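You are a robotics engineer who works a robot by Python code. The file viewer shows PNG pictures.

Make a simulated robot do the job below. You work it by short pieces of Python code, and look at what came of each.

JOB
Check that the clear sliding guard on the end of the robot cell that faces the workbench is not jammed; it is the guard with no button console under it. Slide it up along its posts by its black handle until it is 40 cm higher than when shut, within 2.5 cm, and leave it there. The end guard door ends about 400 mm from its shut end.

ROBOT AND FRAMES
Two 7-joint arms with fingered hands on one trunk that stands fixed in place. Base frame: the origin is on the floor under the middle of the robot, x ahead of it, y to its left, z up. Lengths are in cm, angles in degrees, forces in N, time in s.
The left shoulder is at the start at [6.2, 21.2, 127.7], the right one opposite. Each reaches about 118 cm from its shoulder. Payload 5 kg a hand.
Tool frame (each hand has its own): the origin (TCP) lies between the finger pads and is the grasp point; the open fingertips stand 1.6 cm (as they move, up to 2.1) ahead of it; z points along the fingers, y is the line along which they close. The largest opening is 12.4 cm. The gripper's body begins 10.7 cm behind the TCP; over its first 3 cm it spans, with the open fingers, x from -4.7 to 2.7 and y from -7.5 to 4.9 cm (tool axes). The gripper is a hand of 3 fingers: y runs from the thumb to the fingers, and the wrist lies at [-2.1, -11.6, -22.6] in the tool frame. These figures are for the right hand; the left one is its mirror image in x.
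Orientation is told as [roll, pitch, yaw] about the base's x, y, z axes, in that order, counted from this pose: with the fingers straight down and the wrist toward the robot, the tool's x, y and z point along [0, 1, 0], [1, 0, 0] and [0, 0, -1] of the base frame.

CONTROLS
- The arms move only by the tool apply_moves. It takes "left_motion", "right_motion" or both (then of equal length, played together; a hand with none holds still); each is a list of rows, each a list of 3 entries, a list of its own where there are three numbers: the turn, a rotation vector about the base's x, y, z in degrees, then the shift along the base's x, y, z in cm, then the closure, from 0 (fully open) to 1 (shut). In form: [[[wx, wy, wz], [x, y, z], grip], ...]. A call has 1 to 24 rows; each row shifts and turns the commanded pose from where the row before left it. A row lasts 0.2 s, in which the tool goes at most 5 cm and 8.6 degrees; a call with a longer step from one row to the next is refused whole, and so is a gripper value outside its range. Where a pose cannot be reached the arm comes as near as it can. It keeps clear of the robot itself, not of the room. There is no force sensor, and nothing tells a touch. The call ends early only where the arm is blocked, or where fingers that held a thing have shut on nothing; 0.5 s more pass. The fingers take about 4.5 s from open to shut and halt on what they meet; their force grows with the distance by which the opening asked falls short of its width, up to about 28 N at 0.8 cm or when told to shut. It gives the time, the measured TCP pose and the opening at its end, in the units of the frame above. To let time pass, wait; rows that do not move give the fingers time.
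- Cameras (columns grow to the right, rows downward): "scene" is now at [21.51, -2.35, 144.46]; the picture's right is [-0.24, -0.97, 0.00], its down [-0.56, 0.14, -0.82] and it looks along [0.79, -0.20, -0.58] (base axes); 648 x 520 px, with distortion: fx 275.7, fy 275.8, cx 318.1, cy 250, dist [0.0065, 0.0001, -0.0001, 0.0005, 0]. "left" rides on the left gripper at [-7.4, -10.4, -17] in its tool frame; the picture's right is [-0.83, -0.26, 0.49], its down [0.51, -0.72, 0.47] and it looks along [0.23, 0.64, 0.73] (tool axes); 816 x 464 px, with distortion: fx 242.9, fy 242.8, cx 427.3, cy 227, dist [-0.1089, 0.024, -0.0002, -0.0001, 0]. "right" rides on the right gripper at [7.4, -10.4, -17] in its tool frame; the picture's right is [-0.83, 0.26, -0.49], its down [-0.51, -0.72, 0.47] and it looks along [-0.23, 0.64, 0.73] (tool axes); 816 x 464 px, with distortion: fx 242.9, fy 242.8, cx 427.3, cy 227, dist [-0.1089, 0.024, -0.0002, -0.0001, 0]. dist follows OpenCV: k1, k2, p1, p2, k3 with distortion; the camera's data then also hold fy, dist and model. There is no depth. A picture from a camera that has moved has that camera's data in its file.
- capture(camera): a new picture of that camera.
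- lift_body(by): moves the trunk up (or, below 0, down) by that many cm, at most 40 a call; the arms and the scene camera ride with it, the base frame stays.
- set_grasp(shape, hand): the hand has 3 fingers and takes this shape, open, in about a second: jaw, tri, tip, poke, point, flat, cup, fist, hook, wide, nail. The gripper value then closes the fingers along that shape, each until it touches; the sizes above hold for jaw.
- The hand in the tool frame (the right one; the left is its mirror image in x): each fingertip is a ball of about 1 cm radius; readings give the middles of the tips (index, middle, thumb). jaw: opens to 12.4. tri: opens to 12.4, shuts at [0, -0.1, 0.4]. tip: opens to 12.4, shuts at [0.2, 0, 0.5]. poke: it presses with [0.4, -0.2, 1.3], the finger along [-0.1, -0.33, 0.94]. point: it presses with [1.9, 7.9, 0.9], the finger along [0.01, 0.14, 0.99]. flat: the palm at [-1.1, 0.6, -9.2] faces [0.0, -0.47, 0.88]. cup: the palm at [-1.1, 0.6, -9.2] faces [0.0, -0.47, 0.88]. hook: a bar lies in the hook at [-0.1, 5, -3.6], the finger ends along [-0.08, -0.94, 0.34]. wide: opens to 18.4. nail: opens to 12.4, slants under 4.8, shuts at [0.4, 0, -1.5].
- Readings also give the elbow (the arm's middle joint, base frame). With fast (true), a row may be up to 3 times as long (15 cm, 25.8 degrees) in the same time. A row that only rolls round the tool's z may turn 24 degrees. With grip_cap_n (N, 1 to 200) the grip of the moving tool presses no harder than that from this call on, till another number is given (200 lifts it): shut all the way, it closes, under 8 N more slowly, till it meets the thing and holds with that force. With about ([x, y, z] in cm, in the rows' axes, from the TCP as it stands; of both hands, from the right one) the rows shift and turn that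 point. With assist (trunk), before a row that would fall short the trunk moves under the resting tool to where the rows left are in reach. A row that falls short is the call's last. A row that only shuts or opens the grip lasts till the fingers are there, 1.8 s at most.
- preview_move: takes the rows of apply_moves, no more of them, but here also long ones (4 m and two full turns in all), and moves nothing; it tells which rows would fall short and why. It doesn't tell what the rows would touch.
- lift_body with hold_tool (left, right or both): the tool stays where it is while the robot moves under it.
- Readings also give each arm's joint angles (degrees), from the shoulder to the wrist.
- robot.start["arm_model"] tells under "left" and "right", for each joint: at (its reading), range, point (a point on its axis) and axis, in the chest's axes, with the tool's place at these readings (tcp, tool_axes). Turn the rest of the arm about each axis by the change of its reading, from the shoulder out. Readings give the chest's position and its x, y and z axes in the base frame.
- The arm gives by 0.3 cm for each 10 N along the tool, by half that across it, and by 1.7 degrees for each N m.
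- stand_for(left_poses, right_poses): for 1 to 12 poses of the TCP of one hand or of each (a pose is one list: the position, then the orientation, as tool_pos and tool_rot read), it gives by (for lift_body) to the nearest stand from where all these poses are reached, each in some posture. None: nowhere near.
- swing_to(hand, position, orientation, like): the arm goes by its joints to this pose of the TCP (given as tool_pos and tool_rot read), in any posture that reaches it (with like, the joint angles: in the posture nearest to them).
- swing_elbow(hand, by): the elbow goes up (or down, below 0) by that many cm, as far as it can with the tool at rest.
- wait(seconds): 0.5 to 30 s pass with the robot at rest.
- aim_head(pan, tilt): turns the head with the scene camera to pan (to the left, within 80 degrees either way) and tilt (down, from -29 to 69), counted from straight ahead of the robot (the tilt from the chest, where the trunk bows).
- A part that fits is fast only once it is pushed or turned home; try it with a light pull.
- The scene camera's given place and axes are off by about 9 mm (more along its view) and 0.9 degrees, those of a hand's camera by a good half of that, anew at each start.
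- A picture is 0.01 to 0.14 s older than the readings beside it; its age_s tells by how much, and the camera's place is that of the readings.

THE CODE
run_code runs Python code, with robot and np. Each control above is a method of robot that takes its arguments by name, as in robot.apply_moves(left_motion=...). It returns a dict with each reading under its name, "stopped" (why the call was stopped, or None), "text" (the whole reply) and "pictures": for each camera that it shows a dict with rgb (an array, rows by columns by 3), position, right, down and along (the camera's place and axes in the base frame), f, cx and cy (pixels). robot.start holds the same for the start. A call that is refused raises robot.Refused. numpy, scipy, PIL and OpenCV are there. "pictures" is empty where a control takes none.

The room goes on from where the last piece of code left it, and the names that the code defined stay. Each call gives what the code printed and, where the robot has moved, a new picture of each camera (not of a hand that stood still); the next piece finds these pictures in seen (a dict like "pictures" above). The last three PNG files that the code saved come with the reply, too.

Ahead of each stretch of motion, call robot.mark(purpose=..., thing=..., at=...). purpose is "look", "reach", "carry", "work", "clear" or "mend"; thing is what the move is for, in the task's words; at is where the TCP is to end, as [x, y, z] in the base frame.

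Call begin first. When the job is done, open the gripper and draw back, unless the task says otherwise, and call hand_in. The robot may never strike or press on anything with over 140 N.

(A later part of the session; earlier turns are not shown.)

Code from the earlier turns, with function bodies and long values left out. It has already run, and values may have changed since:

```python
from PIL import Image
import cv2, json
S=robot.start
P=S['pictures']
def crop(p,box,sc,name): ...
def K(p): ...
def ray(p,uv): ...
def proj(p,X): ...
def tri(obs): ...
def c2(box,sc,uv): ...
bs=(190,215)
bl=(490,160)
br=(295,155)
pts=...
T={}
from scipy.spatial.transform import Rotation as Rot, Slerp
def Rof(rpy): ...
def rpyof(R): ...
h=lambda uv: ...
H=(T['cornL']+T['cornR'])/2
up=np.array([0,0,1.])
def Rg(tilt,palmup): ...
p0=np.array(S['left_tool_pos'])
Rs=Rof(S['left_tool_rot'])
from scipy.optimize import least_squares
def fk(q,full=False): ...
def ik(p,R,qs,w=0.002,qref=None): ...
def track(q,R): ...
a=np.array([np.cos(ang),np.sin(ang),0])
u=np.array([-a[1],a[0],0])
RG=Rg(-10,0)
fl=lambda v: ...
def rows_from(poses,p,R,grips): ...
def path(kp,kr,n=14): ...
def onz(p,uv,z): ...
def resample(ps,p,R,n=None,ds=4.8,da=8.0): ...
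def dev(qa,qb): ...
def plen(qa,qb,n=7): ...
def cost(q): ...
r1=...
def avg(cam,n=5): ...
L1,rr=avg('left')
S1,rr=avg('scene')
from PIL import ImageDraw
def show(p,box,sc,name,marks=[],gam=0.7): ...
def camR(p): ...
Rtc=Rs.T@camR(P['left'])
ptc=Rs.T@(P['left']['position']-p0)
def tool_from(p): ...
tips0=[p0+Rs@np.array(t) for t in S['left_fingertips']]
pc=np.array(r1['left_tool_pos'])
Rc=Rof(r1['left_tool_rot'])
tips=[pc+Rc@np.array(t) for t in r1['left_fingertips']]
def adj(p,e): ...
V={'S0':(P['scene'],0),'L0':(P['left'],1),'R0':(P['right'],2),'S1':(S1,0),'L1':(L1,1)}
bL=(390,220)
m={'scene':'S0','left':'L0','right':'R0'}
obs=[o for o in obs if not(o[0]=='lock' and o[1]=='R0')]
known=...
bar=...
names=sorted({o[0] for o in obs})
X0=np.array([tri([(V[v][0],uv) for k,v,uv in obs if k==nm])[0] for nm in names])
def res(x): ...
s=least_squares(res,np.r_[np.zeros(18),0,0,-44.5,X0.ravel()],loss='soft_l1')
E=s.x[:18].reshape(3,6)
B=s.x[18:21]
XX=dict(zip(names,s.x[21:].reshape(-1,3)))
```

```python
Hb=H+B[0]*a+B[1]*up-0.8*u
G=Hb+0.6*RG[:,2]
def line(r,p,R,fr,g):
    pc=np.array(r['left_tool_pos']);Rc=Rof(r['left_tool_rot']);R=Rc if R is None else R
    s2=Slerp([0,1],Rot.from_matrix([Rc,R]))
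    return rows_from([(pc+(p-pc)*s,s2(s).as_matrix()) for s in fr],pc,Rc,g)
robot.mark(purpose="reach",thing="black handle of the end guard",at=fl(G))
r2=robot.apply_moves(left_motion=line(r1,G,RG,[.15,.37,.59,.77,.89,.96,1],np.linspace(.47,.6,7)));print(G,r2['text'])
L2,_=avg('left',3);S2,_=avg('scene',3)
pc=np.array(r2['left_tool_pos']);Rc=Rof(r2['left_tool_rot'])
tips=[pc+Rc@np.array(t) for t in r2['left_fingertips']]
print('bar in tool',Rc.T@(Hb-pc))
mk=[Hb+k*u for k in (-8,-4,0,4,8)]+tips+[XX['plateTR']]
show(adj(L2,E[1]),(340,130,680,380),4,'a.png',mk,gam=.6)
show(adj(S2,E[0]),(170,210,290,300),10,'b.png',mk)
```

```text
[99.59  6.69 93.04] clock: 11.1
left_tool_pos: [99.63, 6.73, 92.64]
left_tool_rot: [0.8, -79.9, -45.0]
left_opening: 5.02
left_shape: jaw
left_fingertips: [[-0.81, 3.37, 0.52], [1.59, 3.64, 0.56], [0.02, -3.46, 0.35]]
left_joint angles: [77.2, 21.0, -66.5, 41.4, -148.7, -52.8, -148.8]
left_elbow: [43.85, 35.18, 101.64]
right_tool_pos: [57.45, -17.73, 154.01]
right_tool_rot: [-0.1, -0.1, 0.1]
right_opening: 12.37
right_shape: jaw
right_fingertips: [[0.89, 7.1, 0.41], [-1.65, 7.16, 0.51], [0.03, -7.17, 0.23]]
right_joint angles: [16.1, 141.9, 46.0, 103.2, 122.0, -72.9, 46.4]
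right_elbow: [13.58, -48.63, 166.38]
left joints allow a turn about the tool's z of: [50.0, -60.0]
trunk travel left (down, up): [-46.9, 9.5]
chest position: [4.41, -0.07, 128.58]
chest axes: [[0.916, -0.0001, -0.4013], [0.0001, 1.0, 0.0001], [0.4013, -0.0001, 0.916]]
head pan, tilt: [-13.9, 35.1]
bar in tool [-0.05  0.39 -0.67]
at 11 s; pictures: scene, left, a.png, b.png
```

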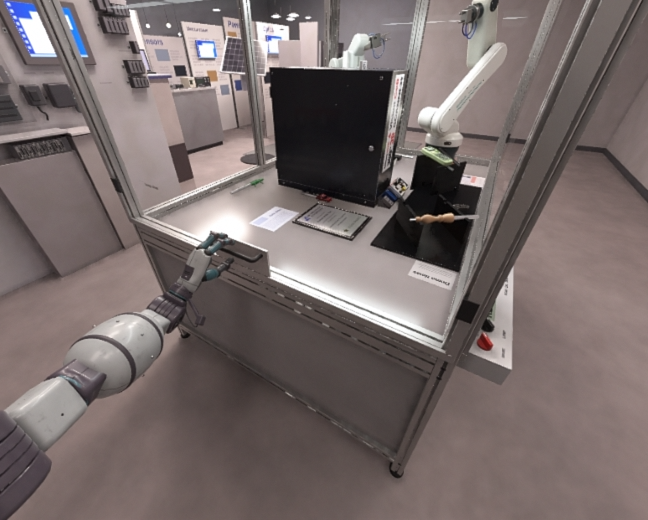

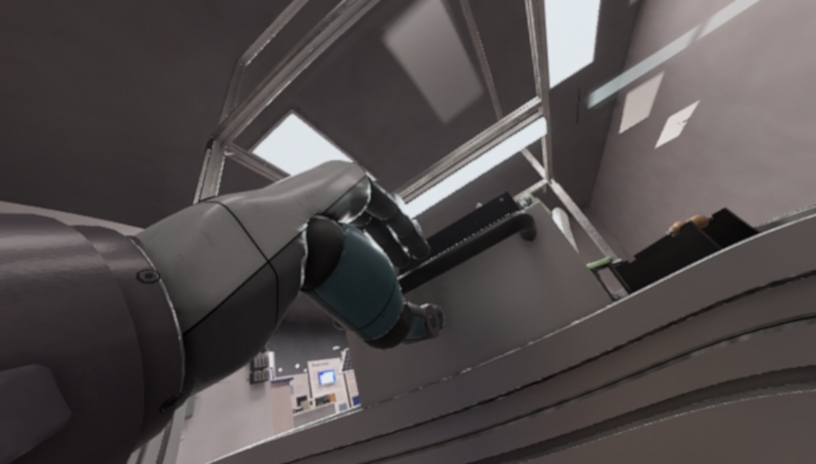

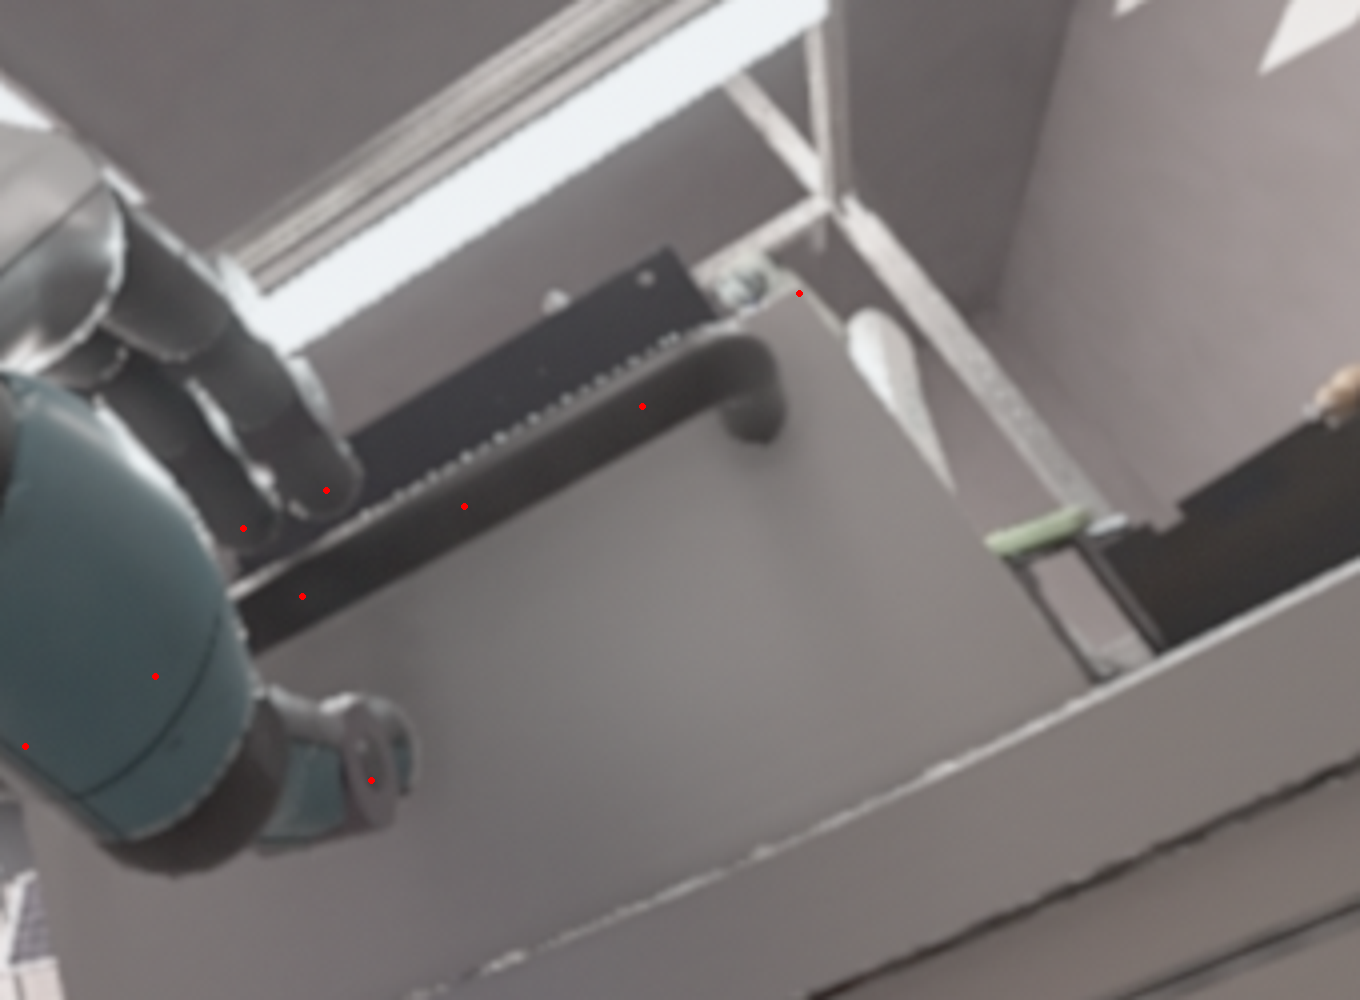

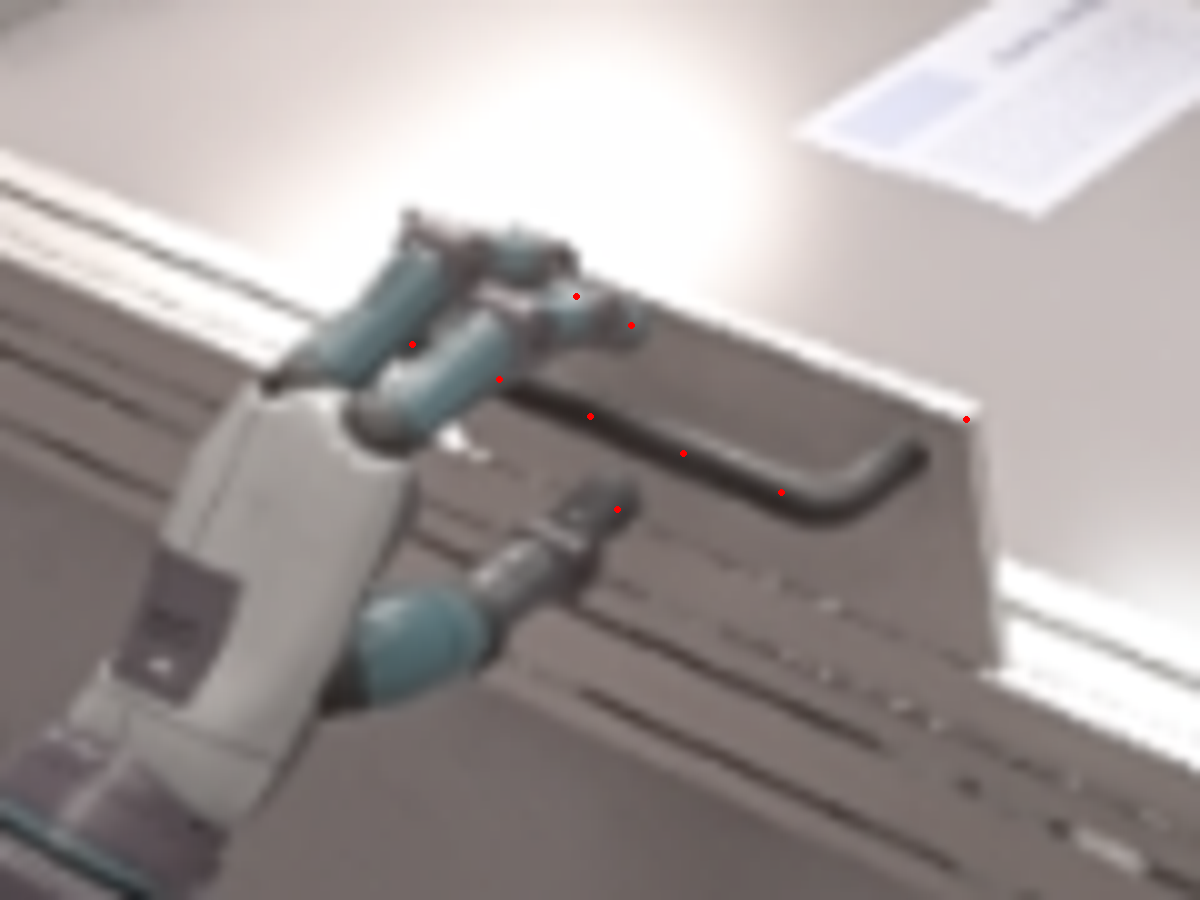

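```python
robot.mark(purpose="reach",thing="black handle of the end guard",at=fl(G))
r3=robot.apply_moves(left_motion=[[[0,0,0],[0,0,0.45],0.65],[[0,0,0],[0,0,0],1.0]]);print(r3['text'])
def look(r,Hx,boxS=(170,210,290,300)):
    L,_=avg('left',3);Sx,_=avg('scene',3)
    pc=np.array(r['left_tool_pos']);Rc=Rof(r['left_tool_rot'])
    tips=[pc+Rc@np.array(t) for t in r['left_fingertips']]
    print('bar in tool',Rc.T@(Hx-pc))
    mk=[Hx+k*u for k in (-8,-4,0,4,8)]+tips+[XX['plateTR']+Hx-Hb]
    show(adj(L,E[1]),(340,160,600,380),5,'a.png',mk,gam=.6)
    c=proj(adj(Sx,E[0]),Hx)[0].astype(int)
    show(adj(Sx,E[0]),(c[0]-60,c[1]-45,c[0]+60,c[1]+45),10,'b.png',mk)
    return L,Sx
L3,S3=look(r3,Hb)
```

```text
clock: 13.6
left_tool_pos: [99.71, 6.63, 93.08]
left_tool_rot: [1.0, -79.9, -45.3]
left_opening: 0.86
left_shape: jaw
left_fingertips: [[-0.72, 1.13, 0.42], [1.52, 1.15, 0.41], [0.04, -1.56, 0.39]]
left_joint angles: [77.3, 21.3, -66.4, 42.2, -148.6, -52.1, -149.0]
left_elbow: [44.15, 35.49, 102.06]
right_tool_pos: [57.48, -17.74, 154.01]
right_tool_rot: [-0.1, -0.1, 0.1]
right_opening: 12.37
right_shape: jaw
right_fingertips: [[0.89, 7.1, 0.41], [-1.65, 7.16, 0.51], [0.03, -7.17, 0.23]]
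right_joint angles: [16.1, 141.9, 46.0, 103.2, 122.0, -72.9, 46.4]
right_elbow: [13.58, -48.63, 166.38]
left joints allow a turn about the tool's z of: [50.0, -60.0]
trunk travel left (down, up): [-46.9, 9.5]
chest position: [4.45, -0.09, 128.57]
chest axes: [[0.9158, 0.0001, -0.4016], [0.0, 1.0, 0.0002], [0.4016, -0.0002, 0.9158]]
head pan, tilt: [-13.9, 35.1]
bar in tool [-0.04 -0.07 -0.72]
at 14 s; pictures: scene, left, a.png, b.png
```

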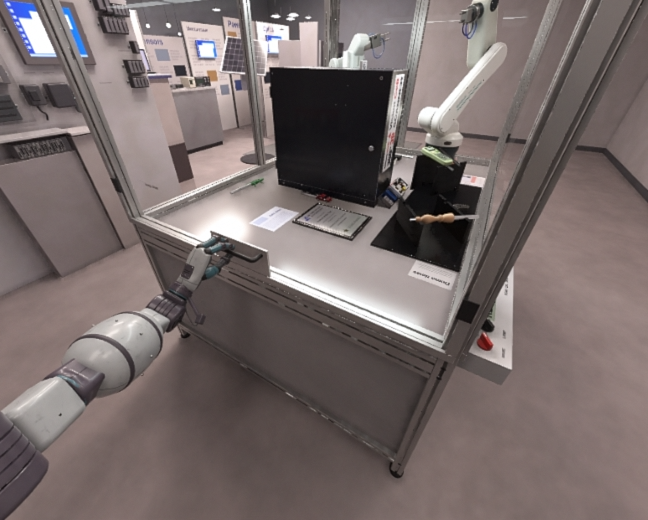

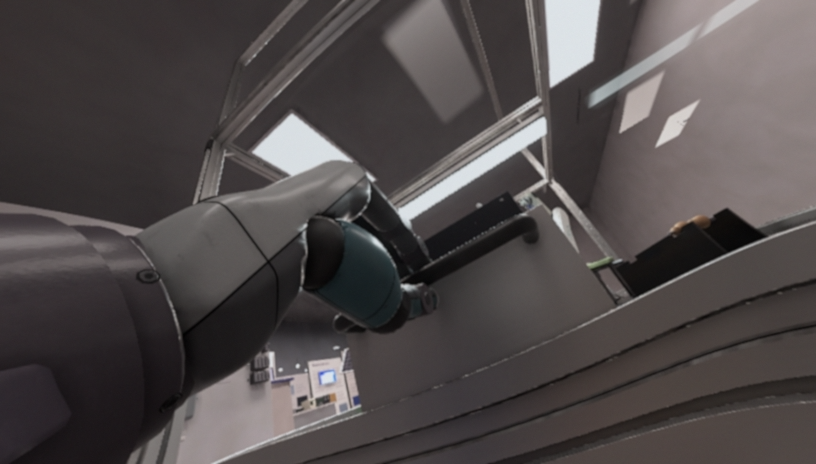

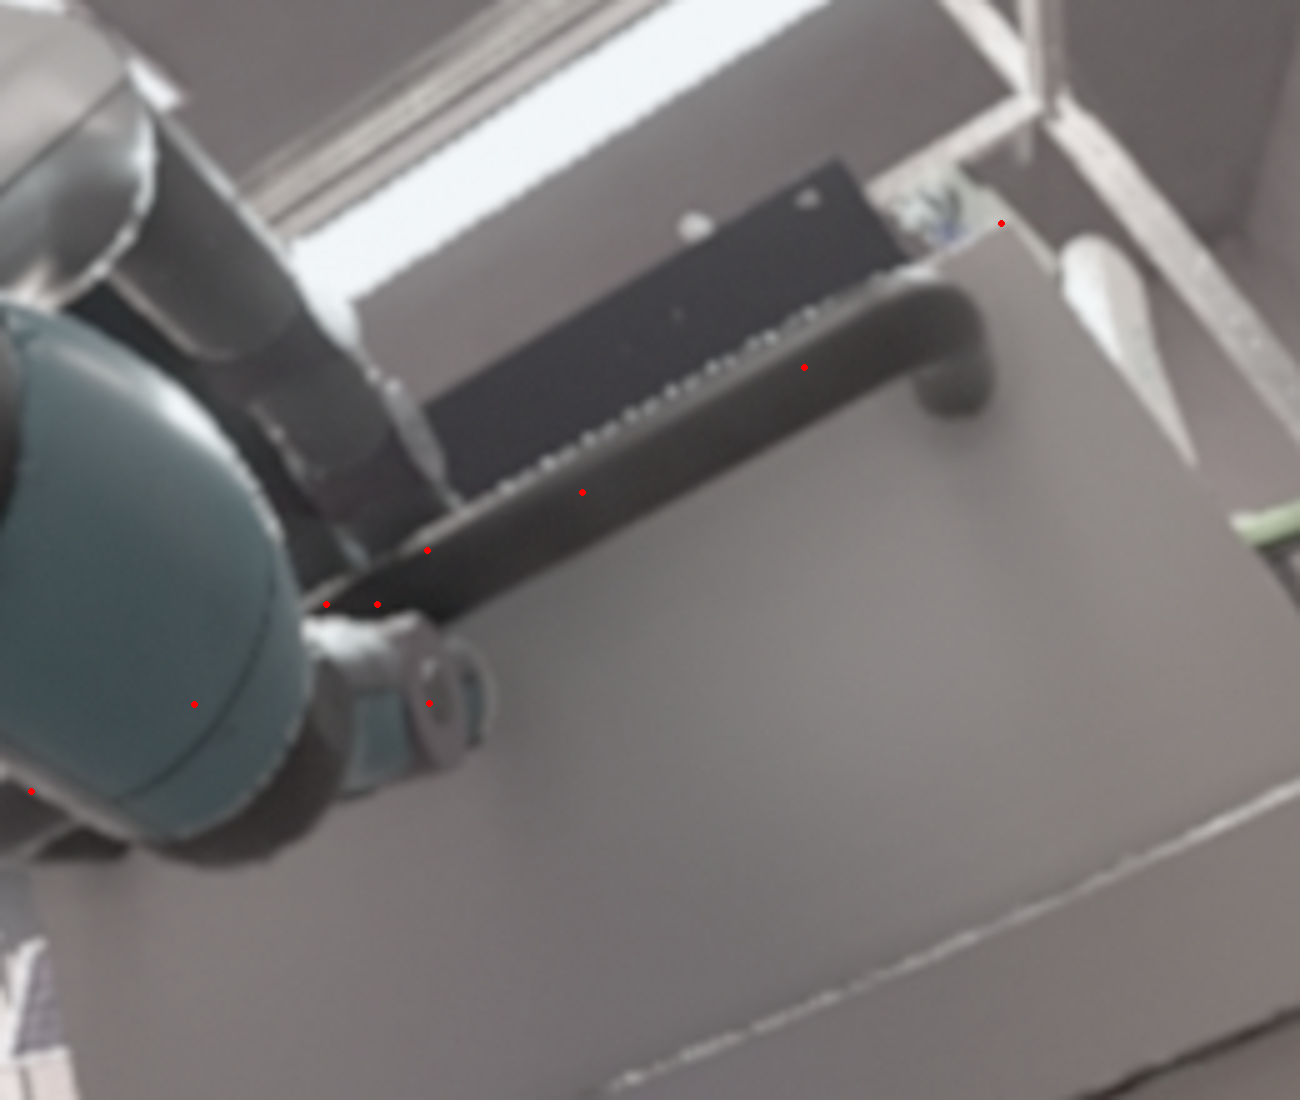

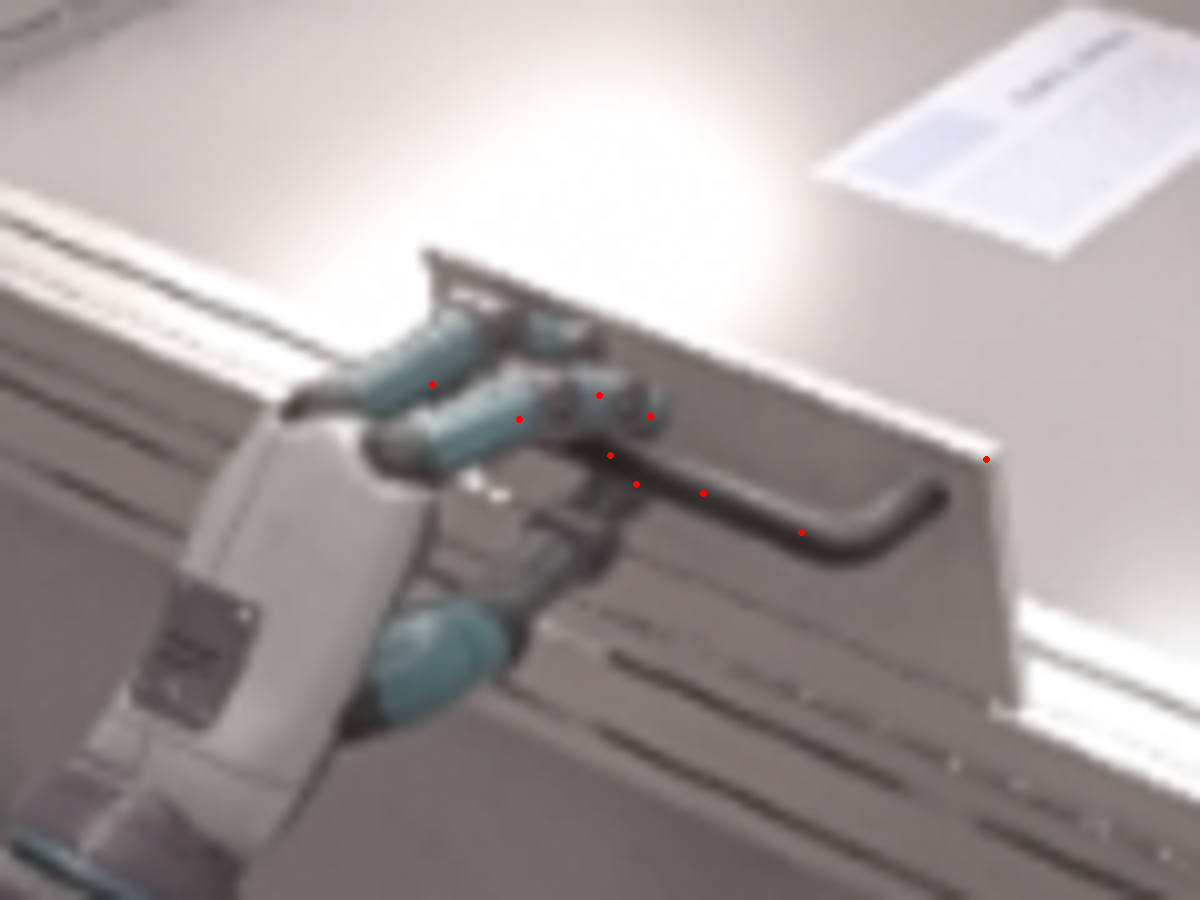

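```python
print(robot.preview_move(left_motion=[[[0,0,0],[0,0,42],1.0],[[0,0,0],fl(-14*a),1.0]])['text'])
robot.mark(purpose="work",thing="end guard, slid up by its black handle",at=fl(G+40*up))
r4=robot.apply_moves(left_motion=[[[0,0,0],[0,0,d],1.0] for d in (0.4,0.7,0.9,1,1,1)]);print(r4['text'])
L4,S4=look(r4,Hb+5*up)
```

```text
every row is in reach
left fingertips at the last pose, as now bent (base frame): [[89.6, 15.5, 136.3], [91.1, 17.1, 136.4], [89.7, 16.5, 133.6]]
clock: 15.3
left_tool_pos: [99.8, 6.67, 98.36]
left_tool_rot: [0.1, -79.7, -44.5]
left_opening: 0.81
left_shape: jaw
left_fingertips: [[-0.76, 0.99, 0.35], [1.59, 1.01, 0.45], [-0.06, -1.84, 0.31]]
left_joint angles: [78.7, 25.6, -66.5, 51.8, -145.6, -45.6, -150.7]
left_elbow: [43.51, 39.01, 103.27]
right_tool_pos: [57.75, -17.65, 153.94]
right_tool_rot: [-0.1, -0.1, 0.2]
right_opening: 12.37
right_shape: jaw
right_fingertips: [[0.89, 7.1, 0.41], [-1.65, 7.16, 0.51], [0.03, -7.17, 0.23]]
right_joint angles: [16.1, 141.9, 46.0, 103.2, 122.0, -72.9, 46.4]
right_elbow: [13.58, -48.63, 166.38]
left joints allow a turn about the tool's z of: [50.0, -50.0]
trunk travel left (down, up): [-46.9, 9.5]
chest position: [4.48, 0.07, 128.49]
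chest axes: [[0.9154, 0.0, -0.4026], [0.0, 1.0, 0.0001], [0.4026, -0.0001, 0.9154]]
head pan, tilt: [-13.9, 35.1]
bar in tool [-0.13 -0.35 -0.7 ]
at 15 s; pictures: scene, left, a.png, b.png
```

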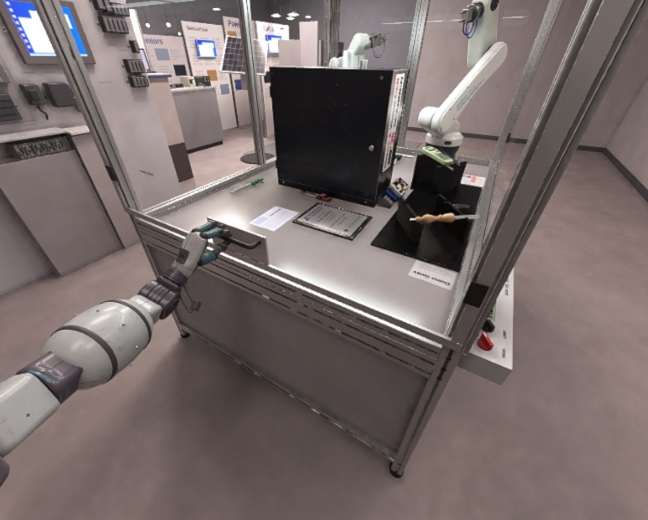

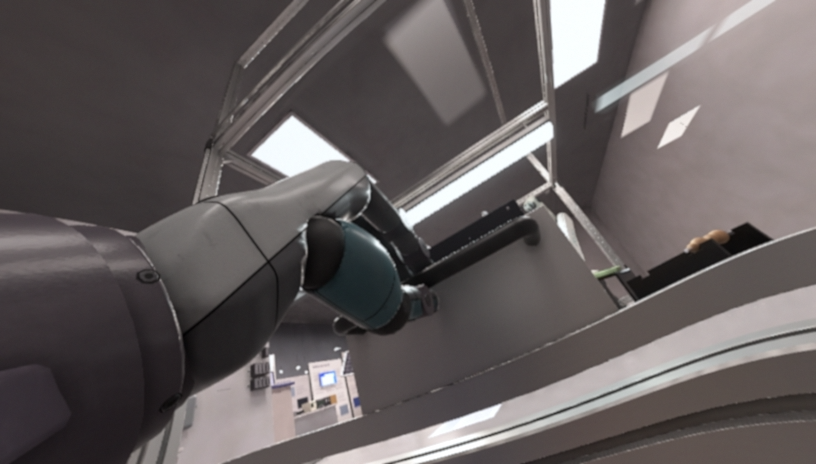

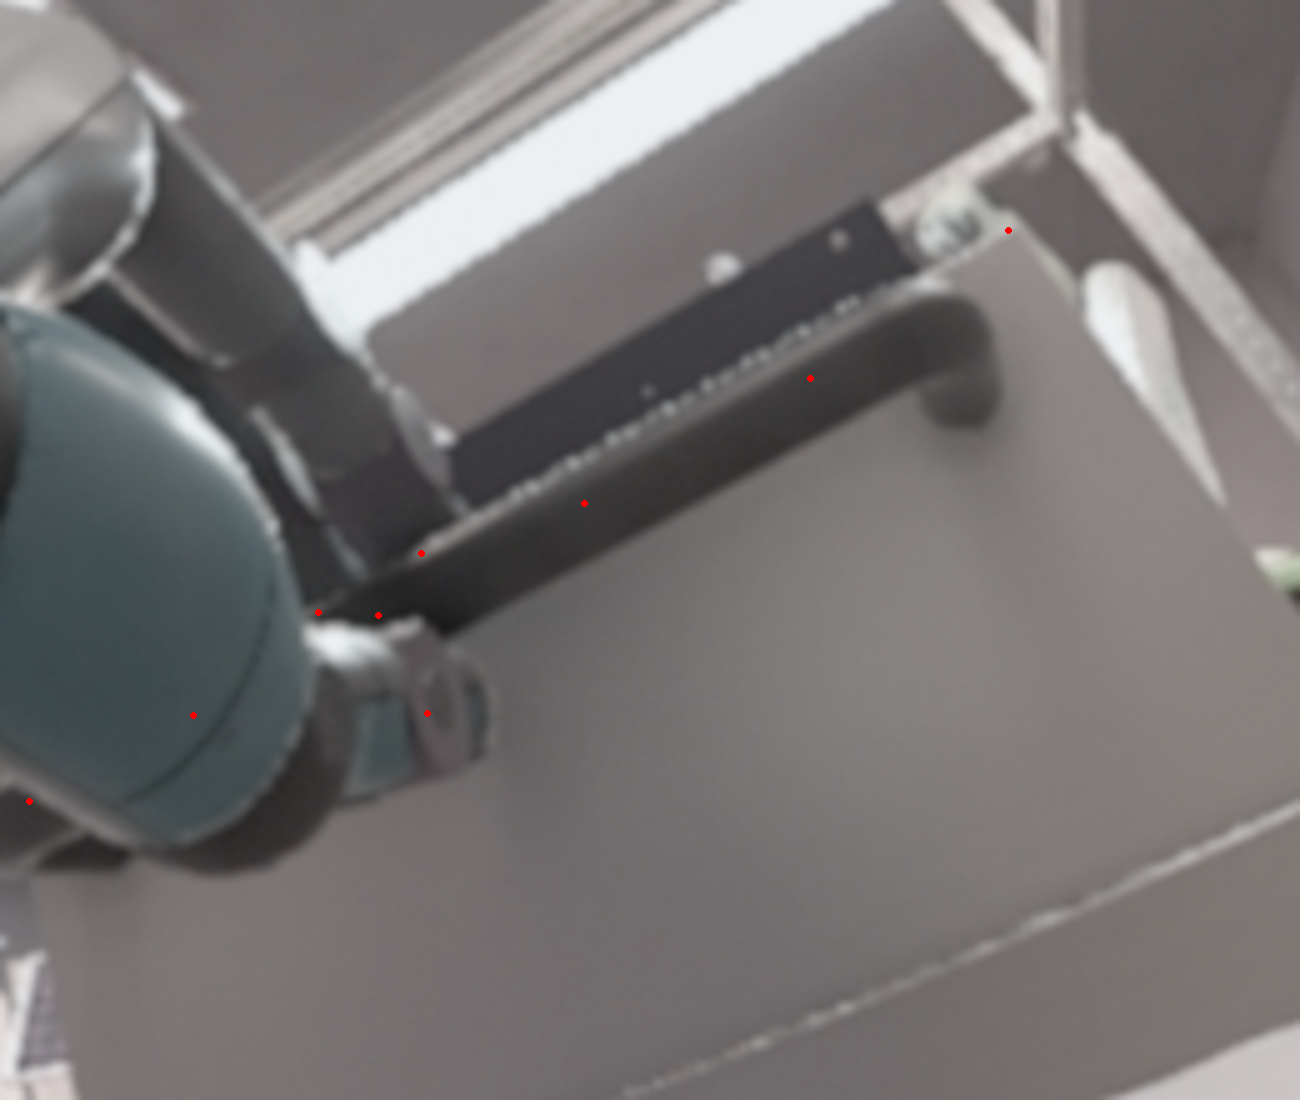

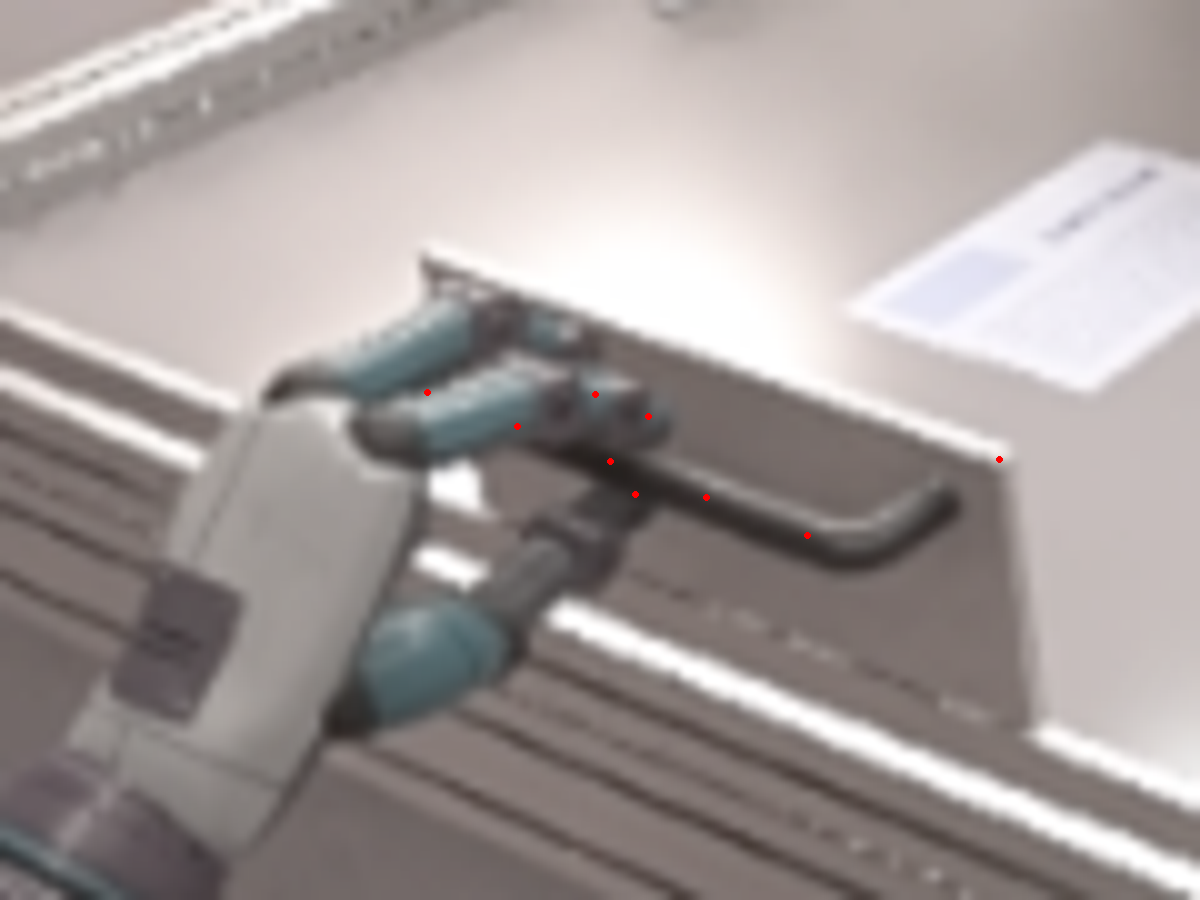

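```python
st=np.array([0.8,1.5]+[2.2]*13+[1.7,1.2,0.8,0.4]);st*=35/st.sum()
robot.mark(purpose="work",thing="end guard, slid up by its black handle",at=fl(G+40*up))
r5=robot.apply_moves(left_motion=[[[0,0,0],[0,0,float(d)],1.0] for d in st]);print(r5['text'])
L5,S5=look(r5,Hb+40*up)
```

```text
clock: 19.5
left_tool_pos: [99.85, 6.69, 133.15]
left_tool_rot: [0.0, -79.7, -44.4]
left_opening: 0.7
left_shape: jaw
left_fingertips: [[-0.93, 0.82, 0.39], [1.55, 1.01, 0.4], [-0.08, -1.76, 0.28]]
left_joint angles: [97.0, 35.4, -63.0, 74.1, -141.3, -17.8, -143.2]
left_elbow: [45.65, 46.15, 117.7]
right_tool_pos: [57.73, -17.67, 153.92]
right_tool_rot: [-0.1, -0.1, 0.1]
right_opening: 12.37
right_shape: jaw
right_fingertips: [[0.89, 7.1, 0.41], [-1.65, 7.16, 0.51], [0.03, -7.17, 0.23]]
right_joint angles: [16.1, 141.9, 46.0, 103.2, 122.0, -72.9, 46.4]
right_elbow: [13.58, -48.63, 166.38]
left joints allow a turn about the tool's z of: [90.0, -60.0]
trunk travel left (down, up): [-46.9, 9.5]
chest position: [4.45, 0.06, 128.48]
chest axes: [[0.9154, 0.0, -0.4024], [0.0, 1.0, 0.0001], [0.4024, -0.0001, 0.9154]]
head pan, tilt: [-13.9, 35.1]
bar in tool [-0.18 -0.15 -0.76]
at 19 s; pictures: scene, left, a.png, b.png
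```

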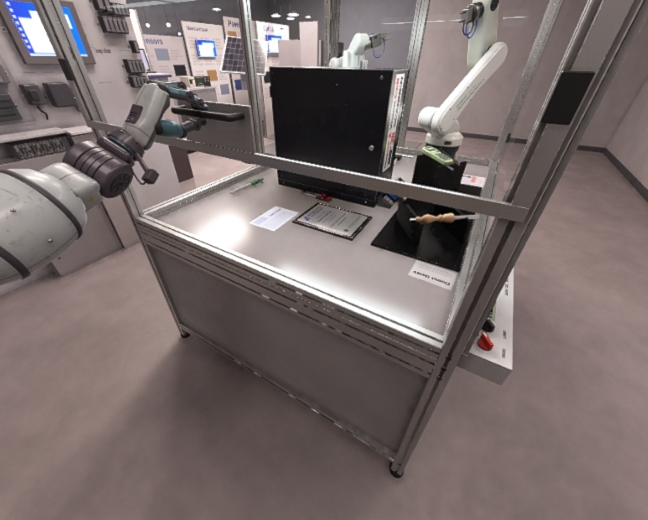

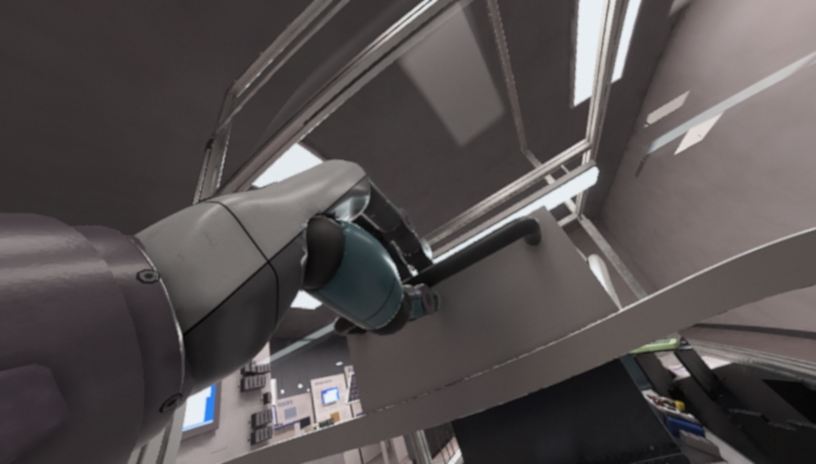

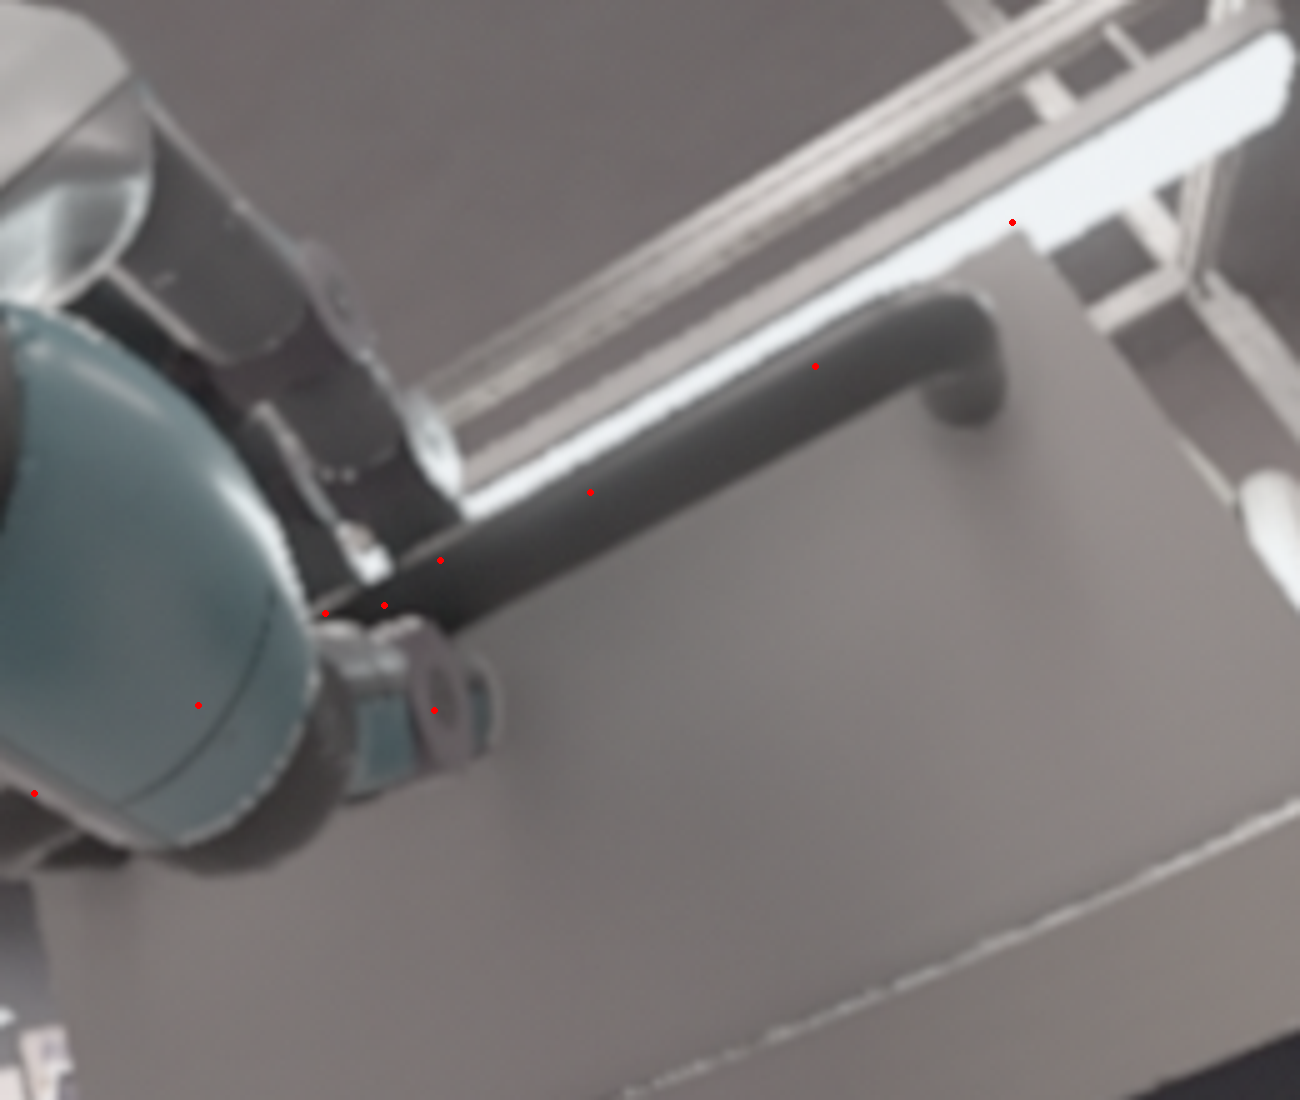

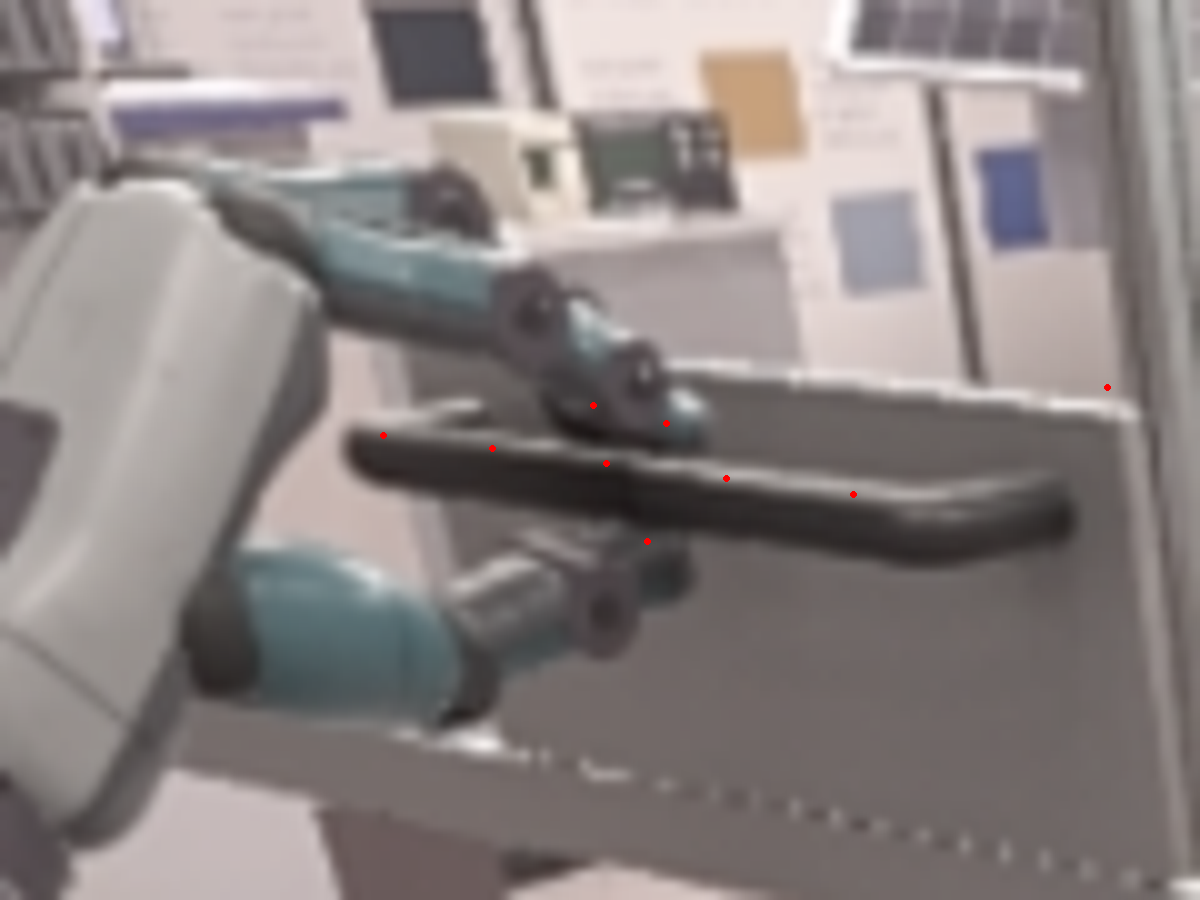

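```python
end=np.array(r5['left_tool_pos'])-16*a
robot.mark(purpose="clear",thing="black handle of the end guard",at=fl(end))
r6=robot.apply_moves(left_motion=[[[0,0,0],[0,0,0],0.65]]);print(r6['text'])
L6,S6=look(r6,Hb+40*up)
```

```text
clock: 21.0
left_tool_pos: [99.71, 6.66, 133.2]
left_tool_rot: [0.7, -79.7, -45.1]
left_opening: 4.14
left_shape: jaw
left_fingertips: [[-0.76, 3.13, 0.51], [1.61, 3.07, 0.54], [0.01, -3.27, 0.4]]
left_joint angles: [96.9, 35.4, -63.1, 74.0, -141.3, -18.0, -143.2]
left_elbow: [45.65, 46.15, 117.7]
right_tool_pos: [57.49, -17.64, 153.95]
right_tool_rot: [-0.1, -0.1, 0.1]
right_opening: 12.37
right_shape: jaw
right_fingertips: [[0.89, 7.1, 0.41], [-1.65, 7.16, 0.51], [0.03, -7.17, 0.23]]
right_joint angles: [16.1, 141.9, 46.0, 103.2, 122.0, -72.8, 46.4]
right_elbow: [13.58, -48.63, 166.38]
left joints allow a turn about the tool's z of: [90.0, -60.0]
trunk travel left (down, up): [-46.9, 9.5]
chest position: [4.44, -0.02, 128.55]
chest axes: [[0.9159, 0.0, -0.4014], [0.0, 1.0, 0.0], [0.4014, 0.0, 0.9159]]
head pan, tilt: [-13.9, 35.1]
bar in tool [-0.06 -0.18 -0.67]
at 21 s; pictures: scene, left, a.png, b.png
```

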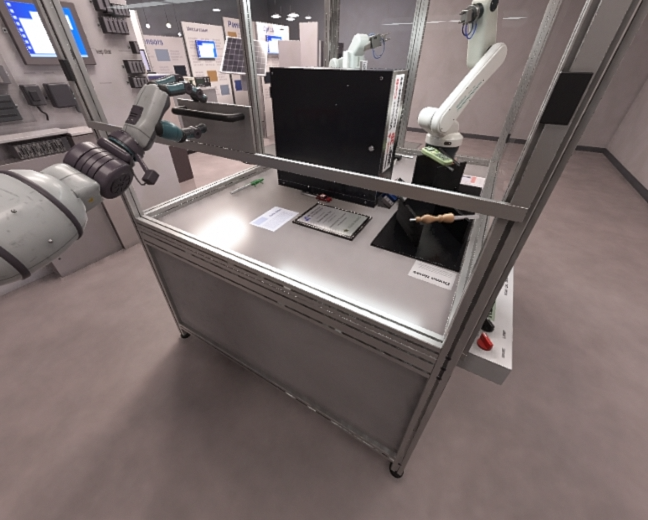

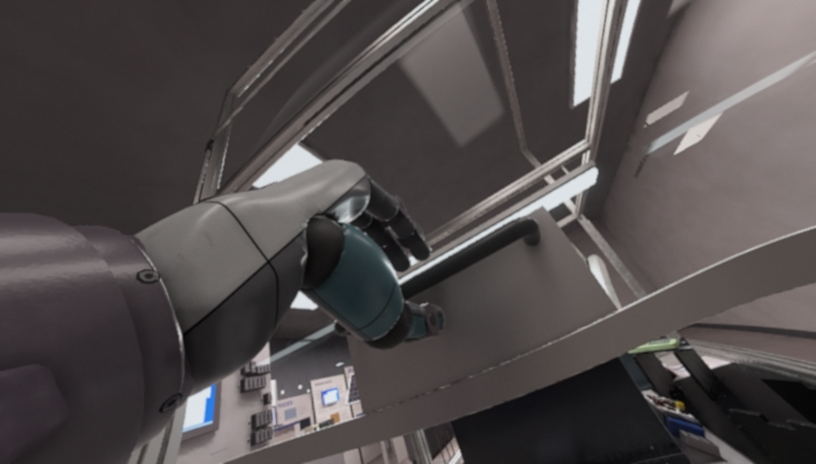

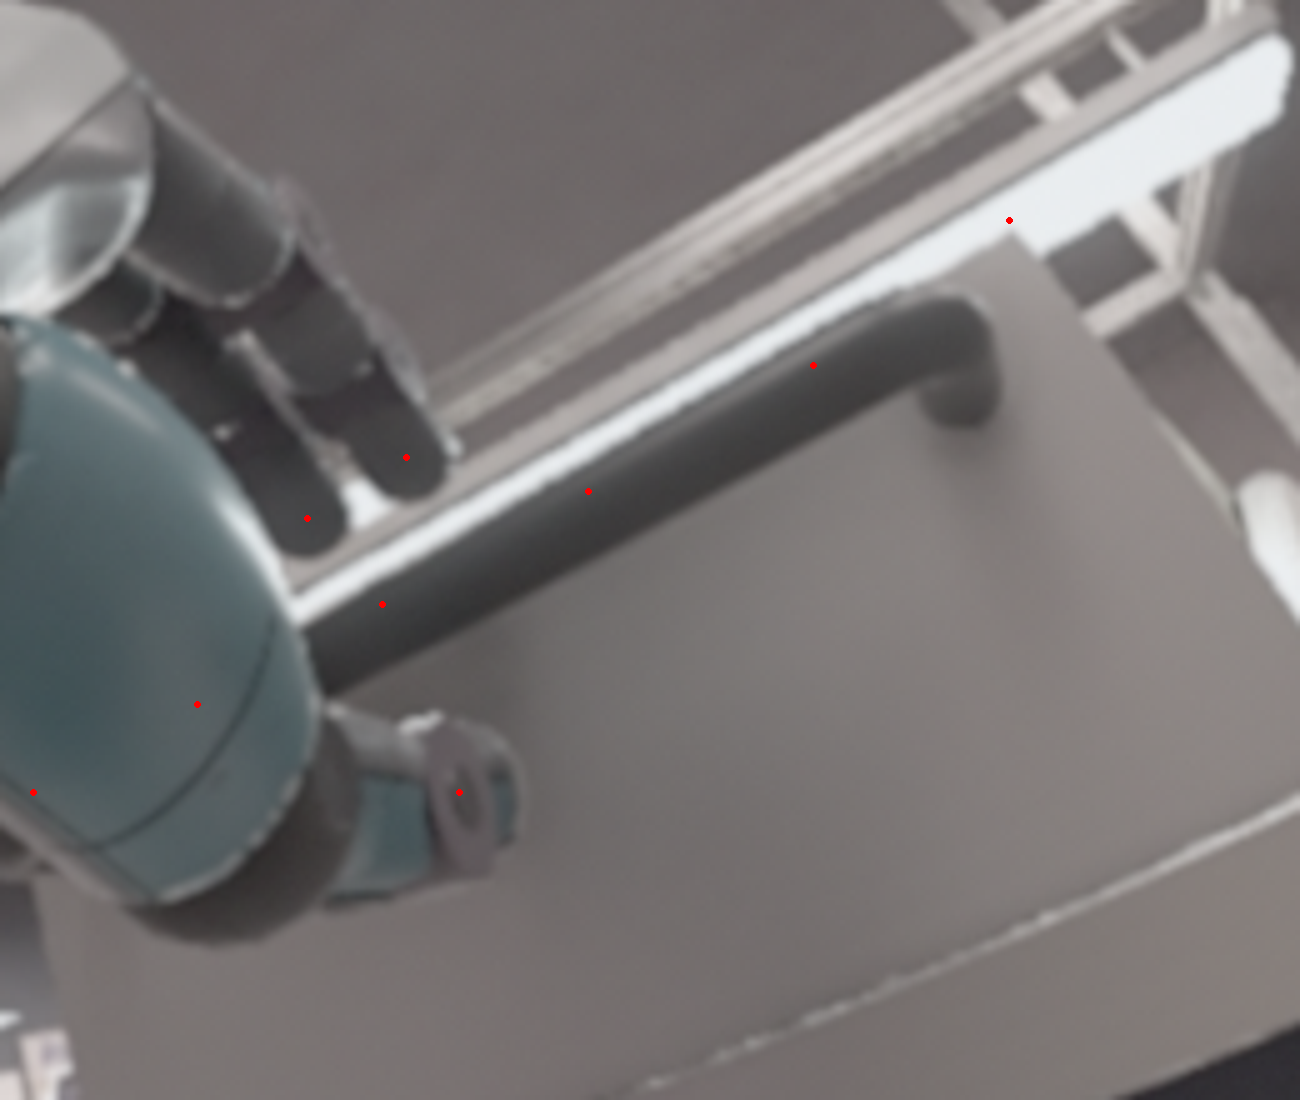

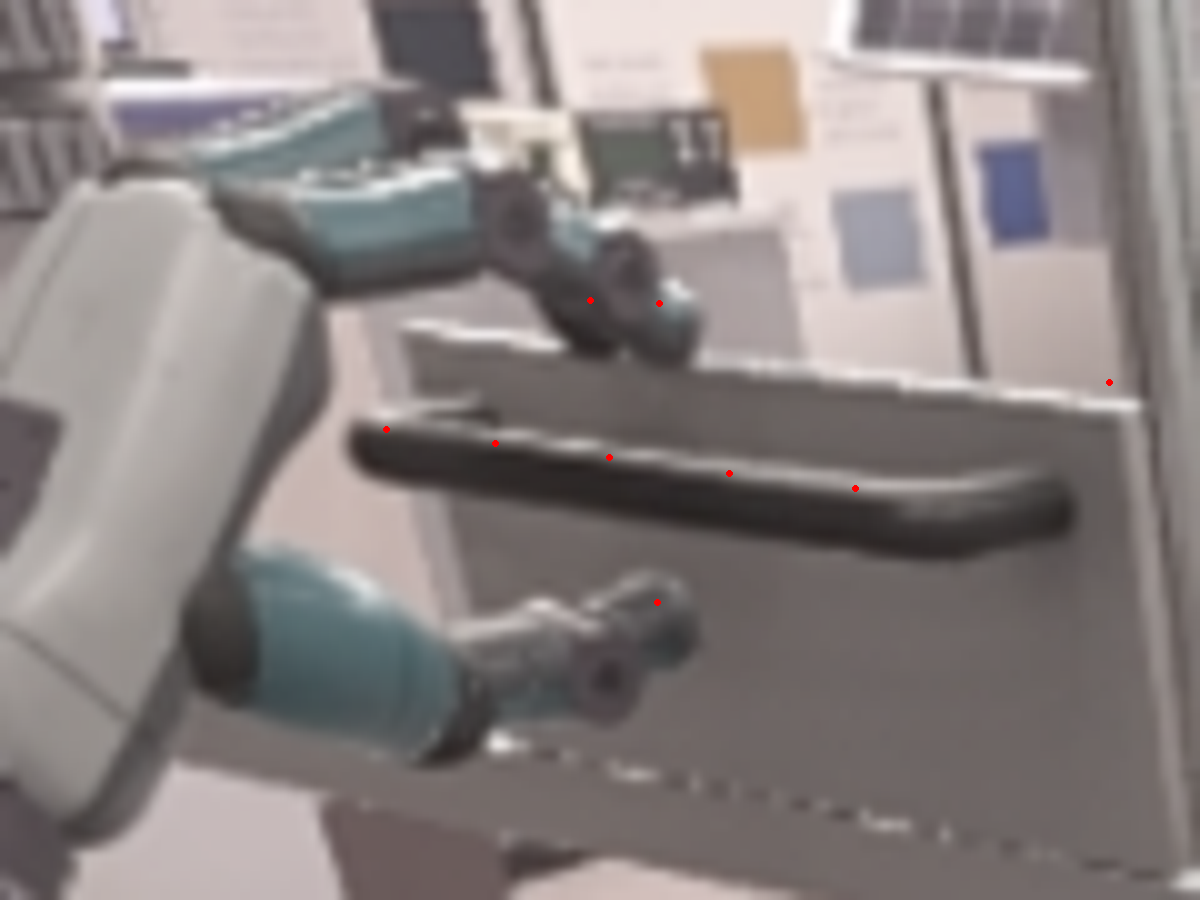

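```python
st=np.array([1,2,2.5,2.5,2.5,2.2,1.7,1.1,0.5])
r7=robot.apply_moves(left_motion=[[[0,0,0],fl(-d*a),float(g)] for d,g in zip(st,np.linspace(.6,0,9))]);print(r7['text'])
S7,_=avg('scene',3)
r8=robot.wait(seconds=3);print(r8['left_opening'],r8['clock'])
S8,_=avg('scene',3)
def shift(A,Bb,box):
    g=lambda p:p['rgb'][box[1]:box[3],box[0]:box[2]].mean(2).astype(np.float32)
    W=np.eye(2,3,dtype=np.float32);return cv2.findTransformECC(g(A),g(Bb),W,cv2.MOTION_TRANSLATION)[1][:,2]
for nm,A in (('release',S6),('back',S7)):
    print(nm,'guard block',shift(A,S8,(535,62,600,132)),'fixed',shift(A,S8,(410,100,470,170)))
show(adj(S8,E[0]),(70,60,360,300),4,'a.png',[Hb+40*up+k*u for k in (-8,0,8)])
```

```text
clock: 23.3
left_tool_pos: [88.08, 17.91, 133.17]
left_tool_rot: [0.6, -79.8, -45.3]
left_opening: 9.24
left_shape: jaw
left_fingertips: [[-0.86, 5.52, 0.47], [1.56, 5.51, 0.55], [-0.04, -5.64, 0.47]]
left_joint angles: [88.6, 53.8, -56.7, 94.1, -137.9, -16.7, -142.6]
left_elbow: [34.76, 58.02, 116.37]
right_tool_pos: [57.47, -17.62, 153.99]
right_tool_rot: [-0.1, -0.1, 0.1]
right_opening: 12.37
right_shape: jaw
right_fingertips: [[0.89, 7.1, 0.41], [-1.65, 7.16, 0.51], [0.03, -7.17, 0.23]]
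right_joint angles: [16.1, 141.9, 46.0, 103.2, 122.0, -72.9, 46.4]
right_elbow: [13.58, -48.63, 166.38]
left joints allow a turn about the tool's z of: [80.0, -70.0]
trunk travel left (down, up): [-46.9, 9.5]
chest position: [4.43, -0.01, 128.55]
chest axes: [[0.9159, 0.0, -0.4014], [-0.0001, 1.0, -0.0001], [0.4014, 0.0001, 0.9159]]
head pan, tilt: [-13.9, 35.1]
11.68 26.8
release guard block [-0.06 -0.  ] fixed [-0.01  0.01]
back guard block [-0.05  0.03] fixed [-0.01  0.  ]
at 28 s; pictures: scene, left, a.png
```

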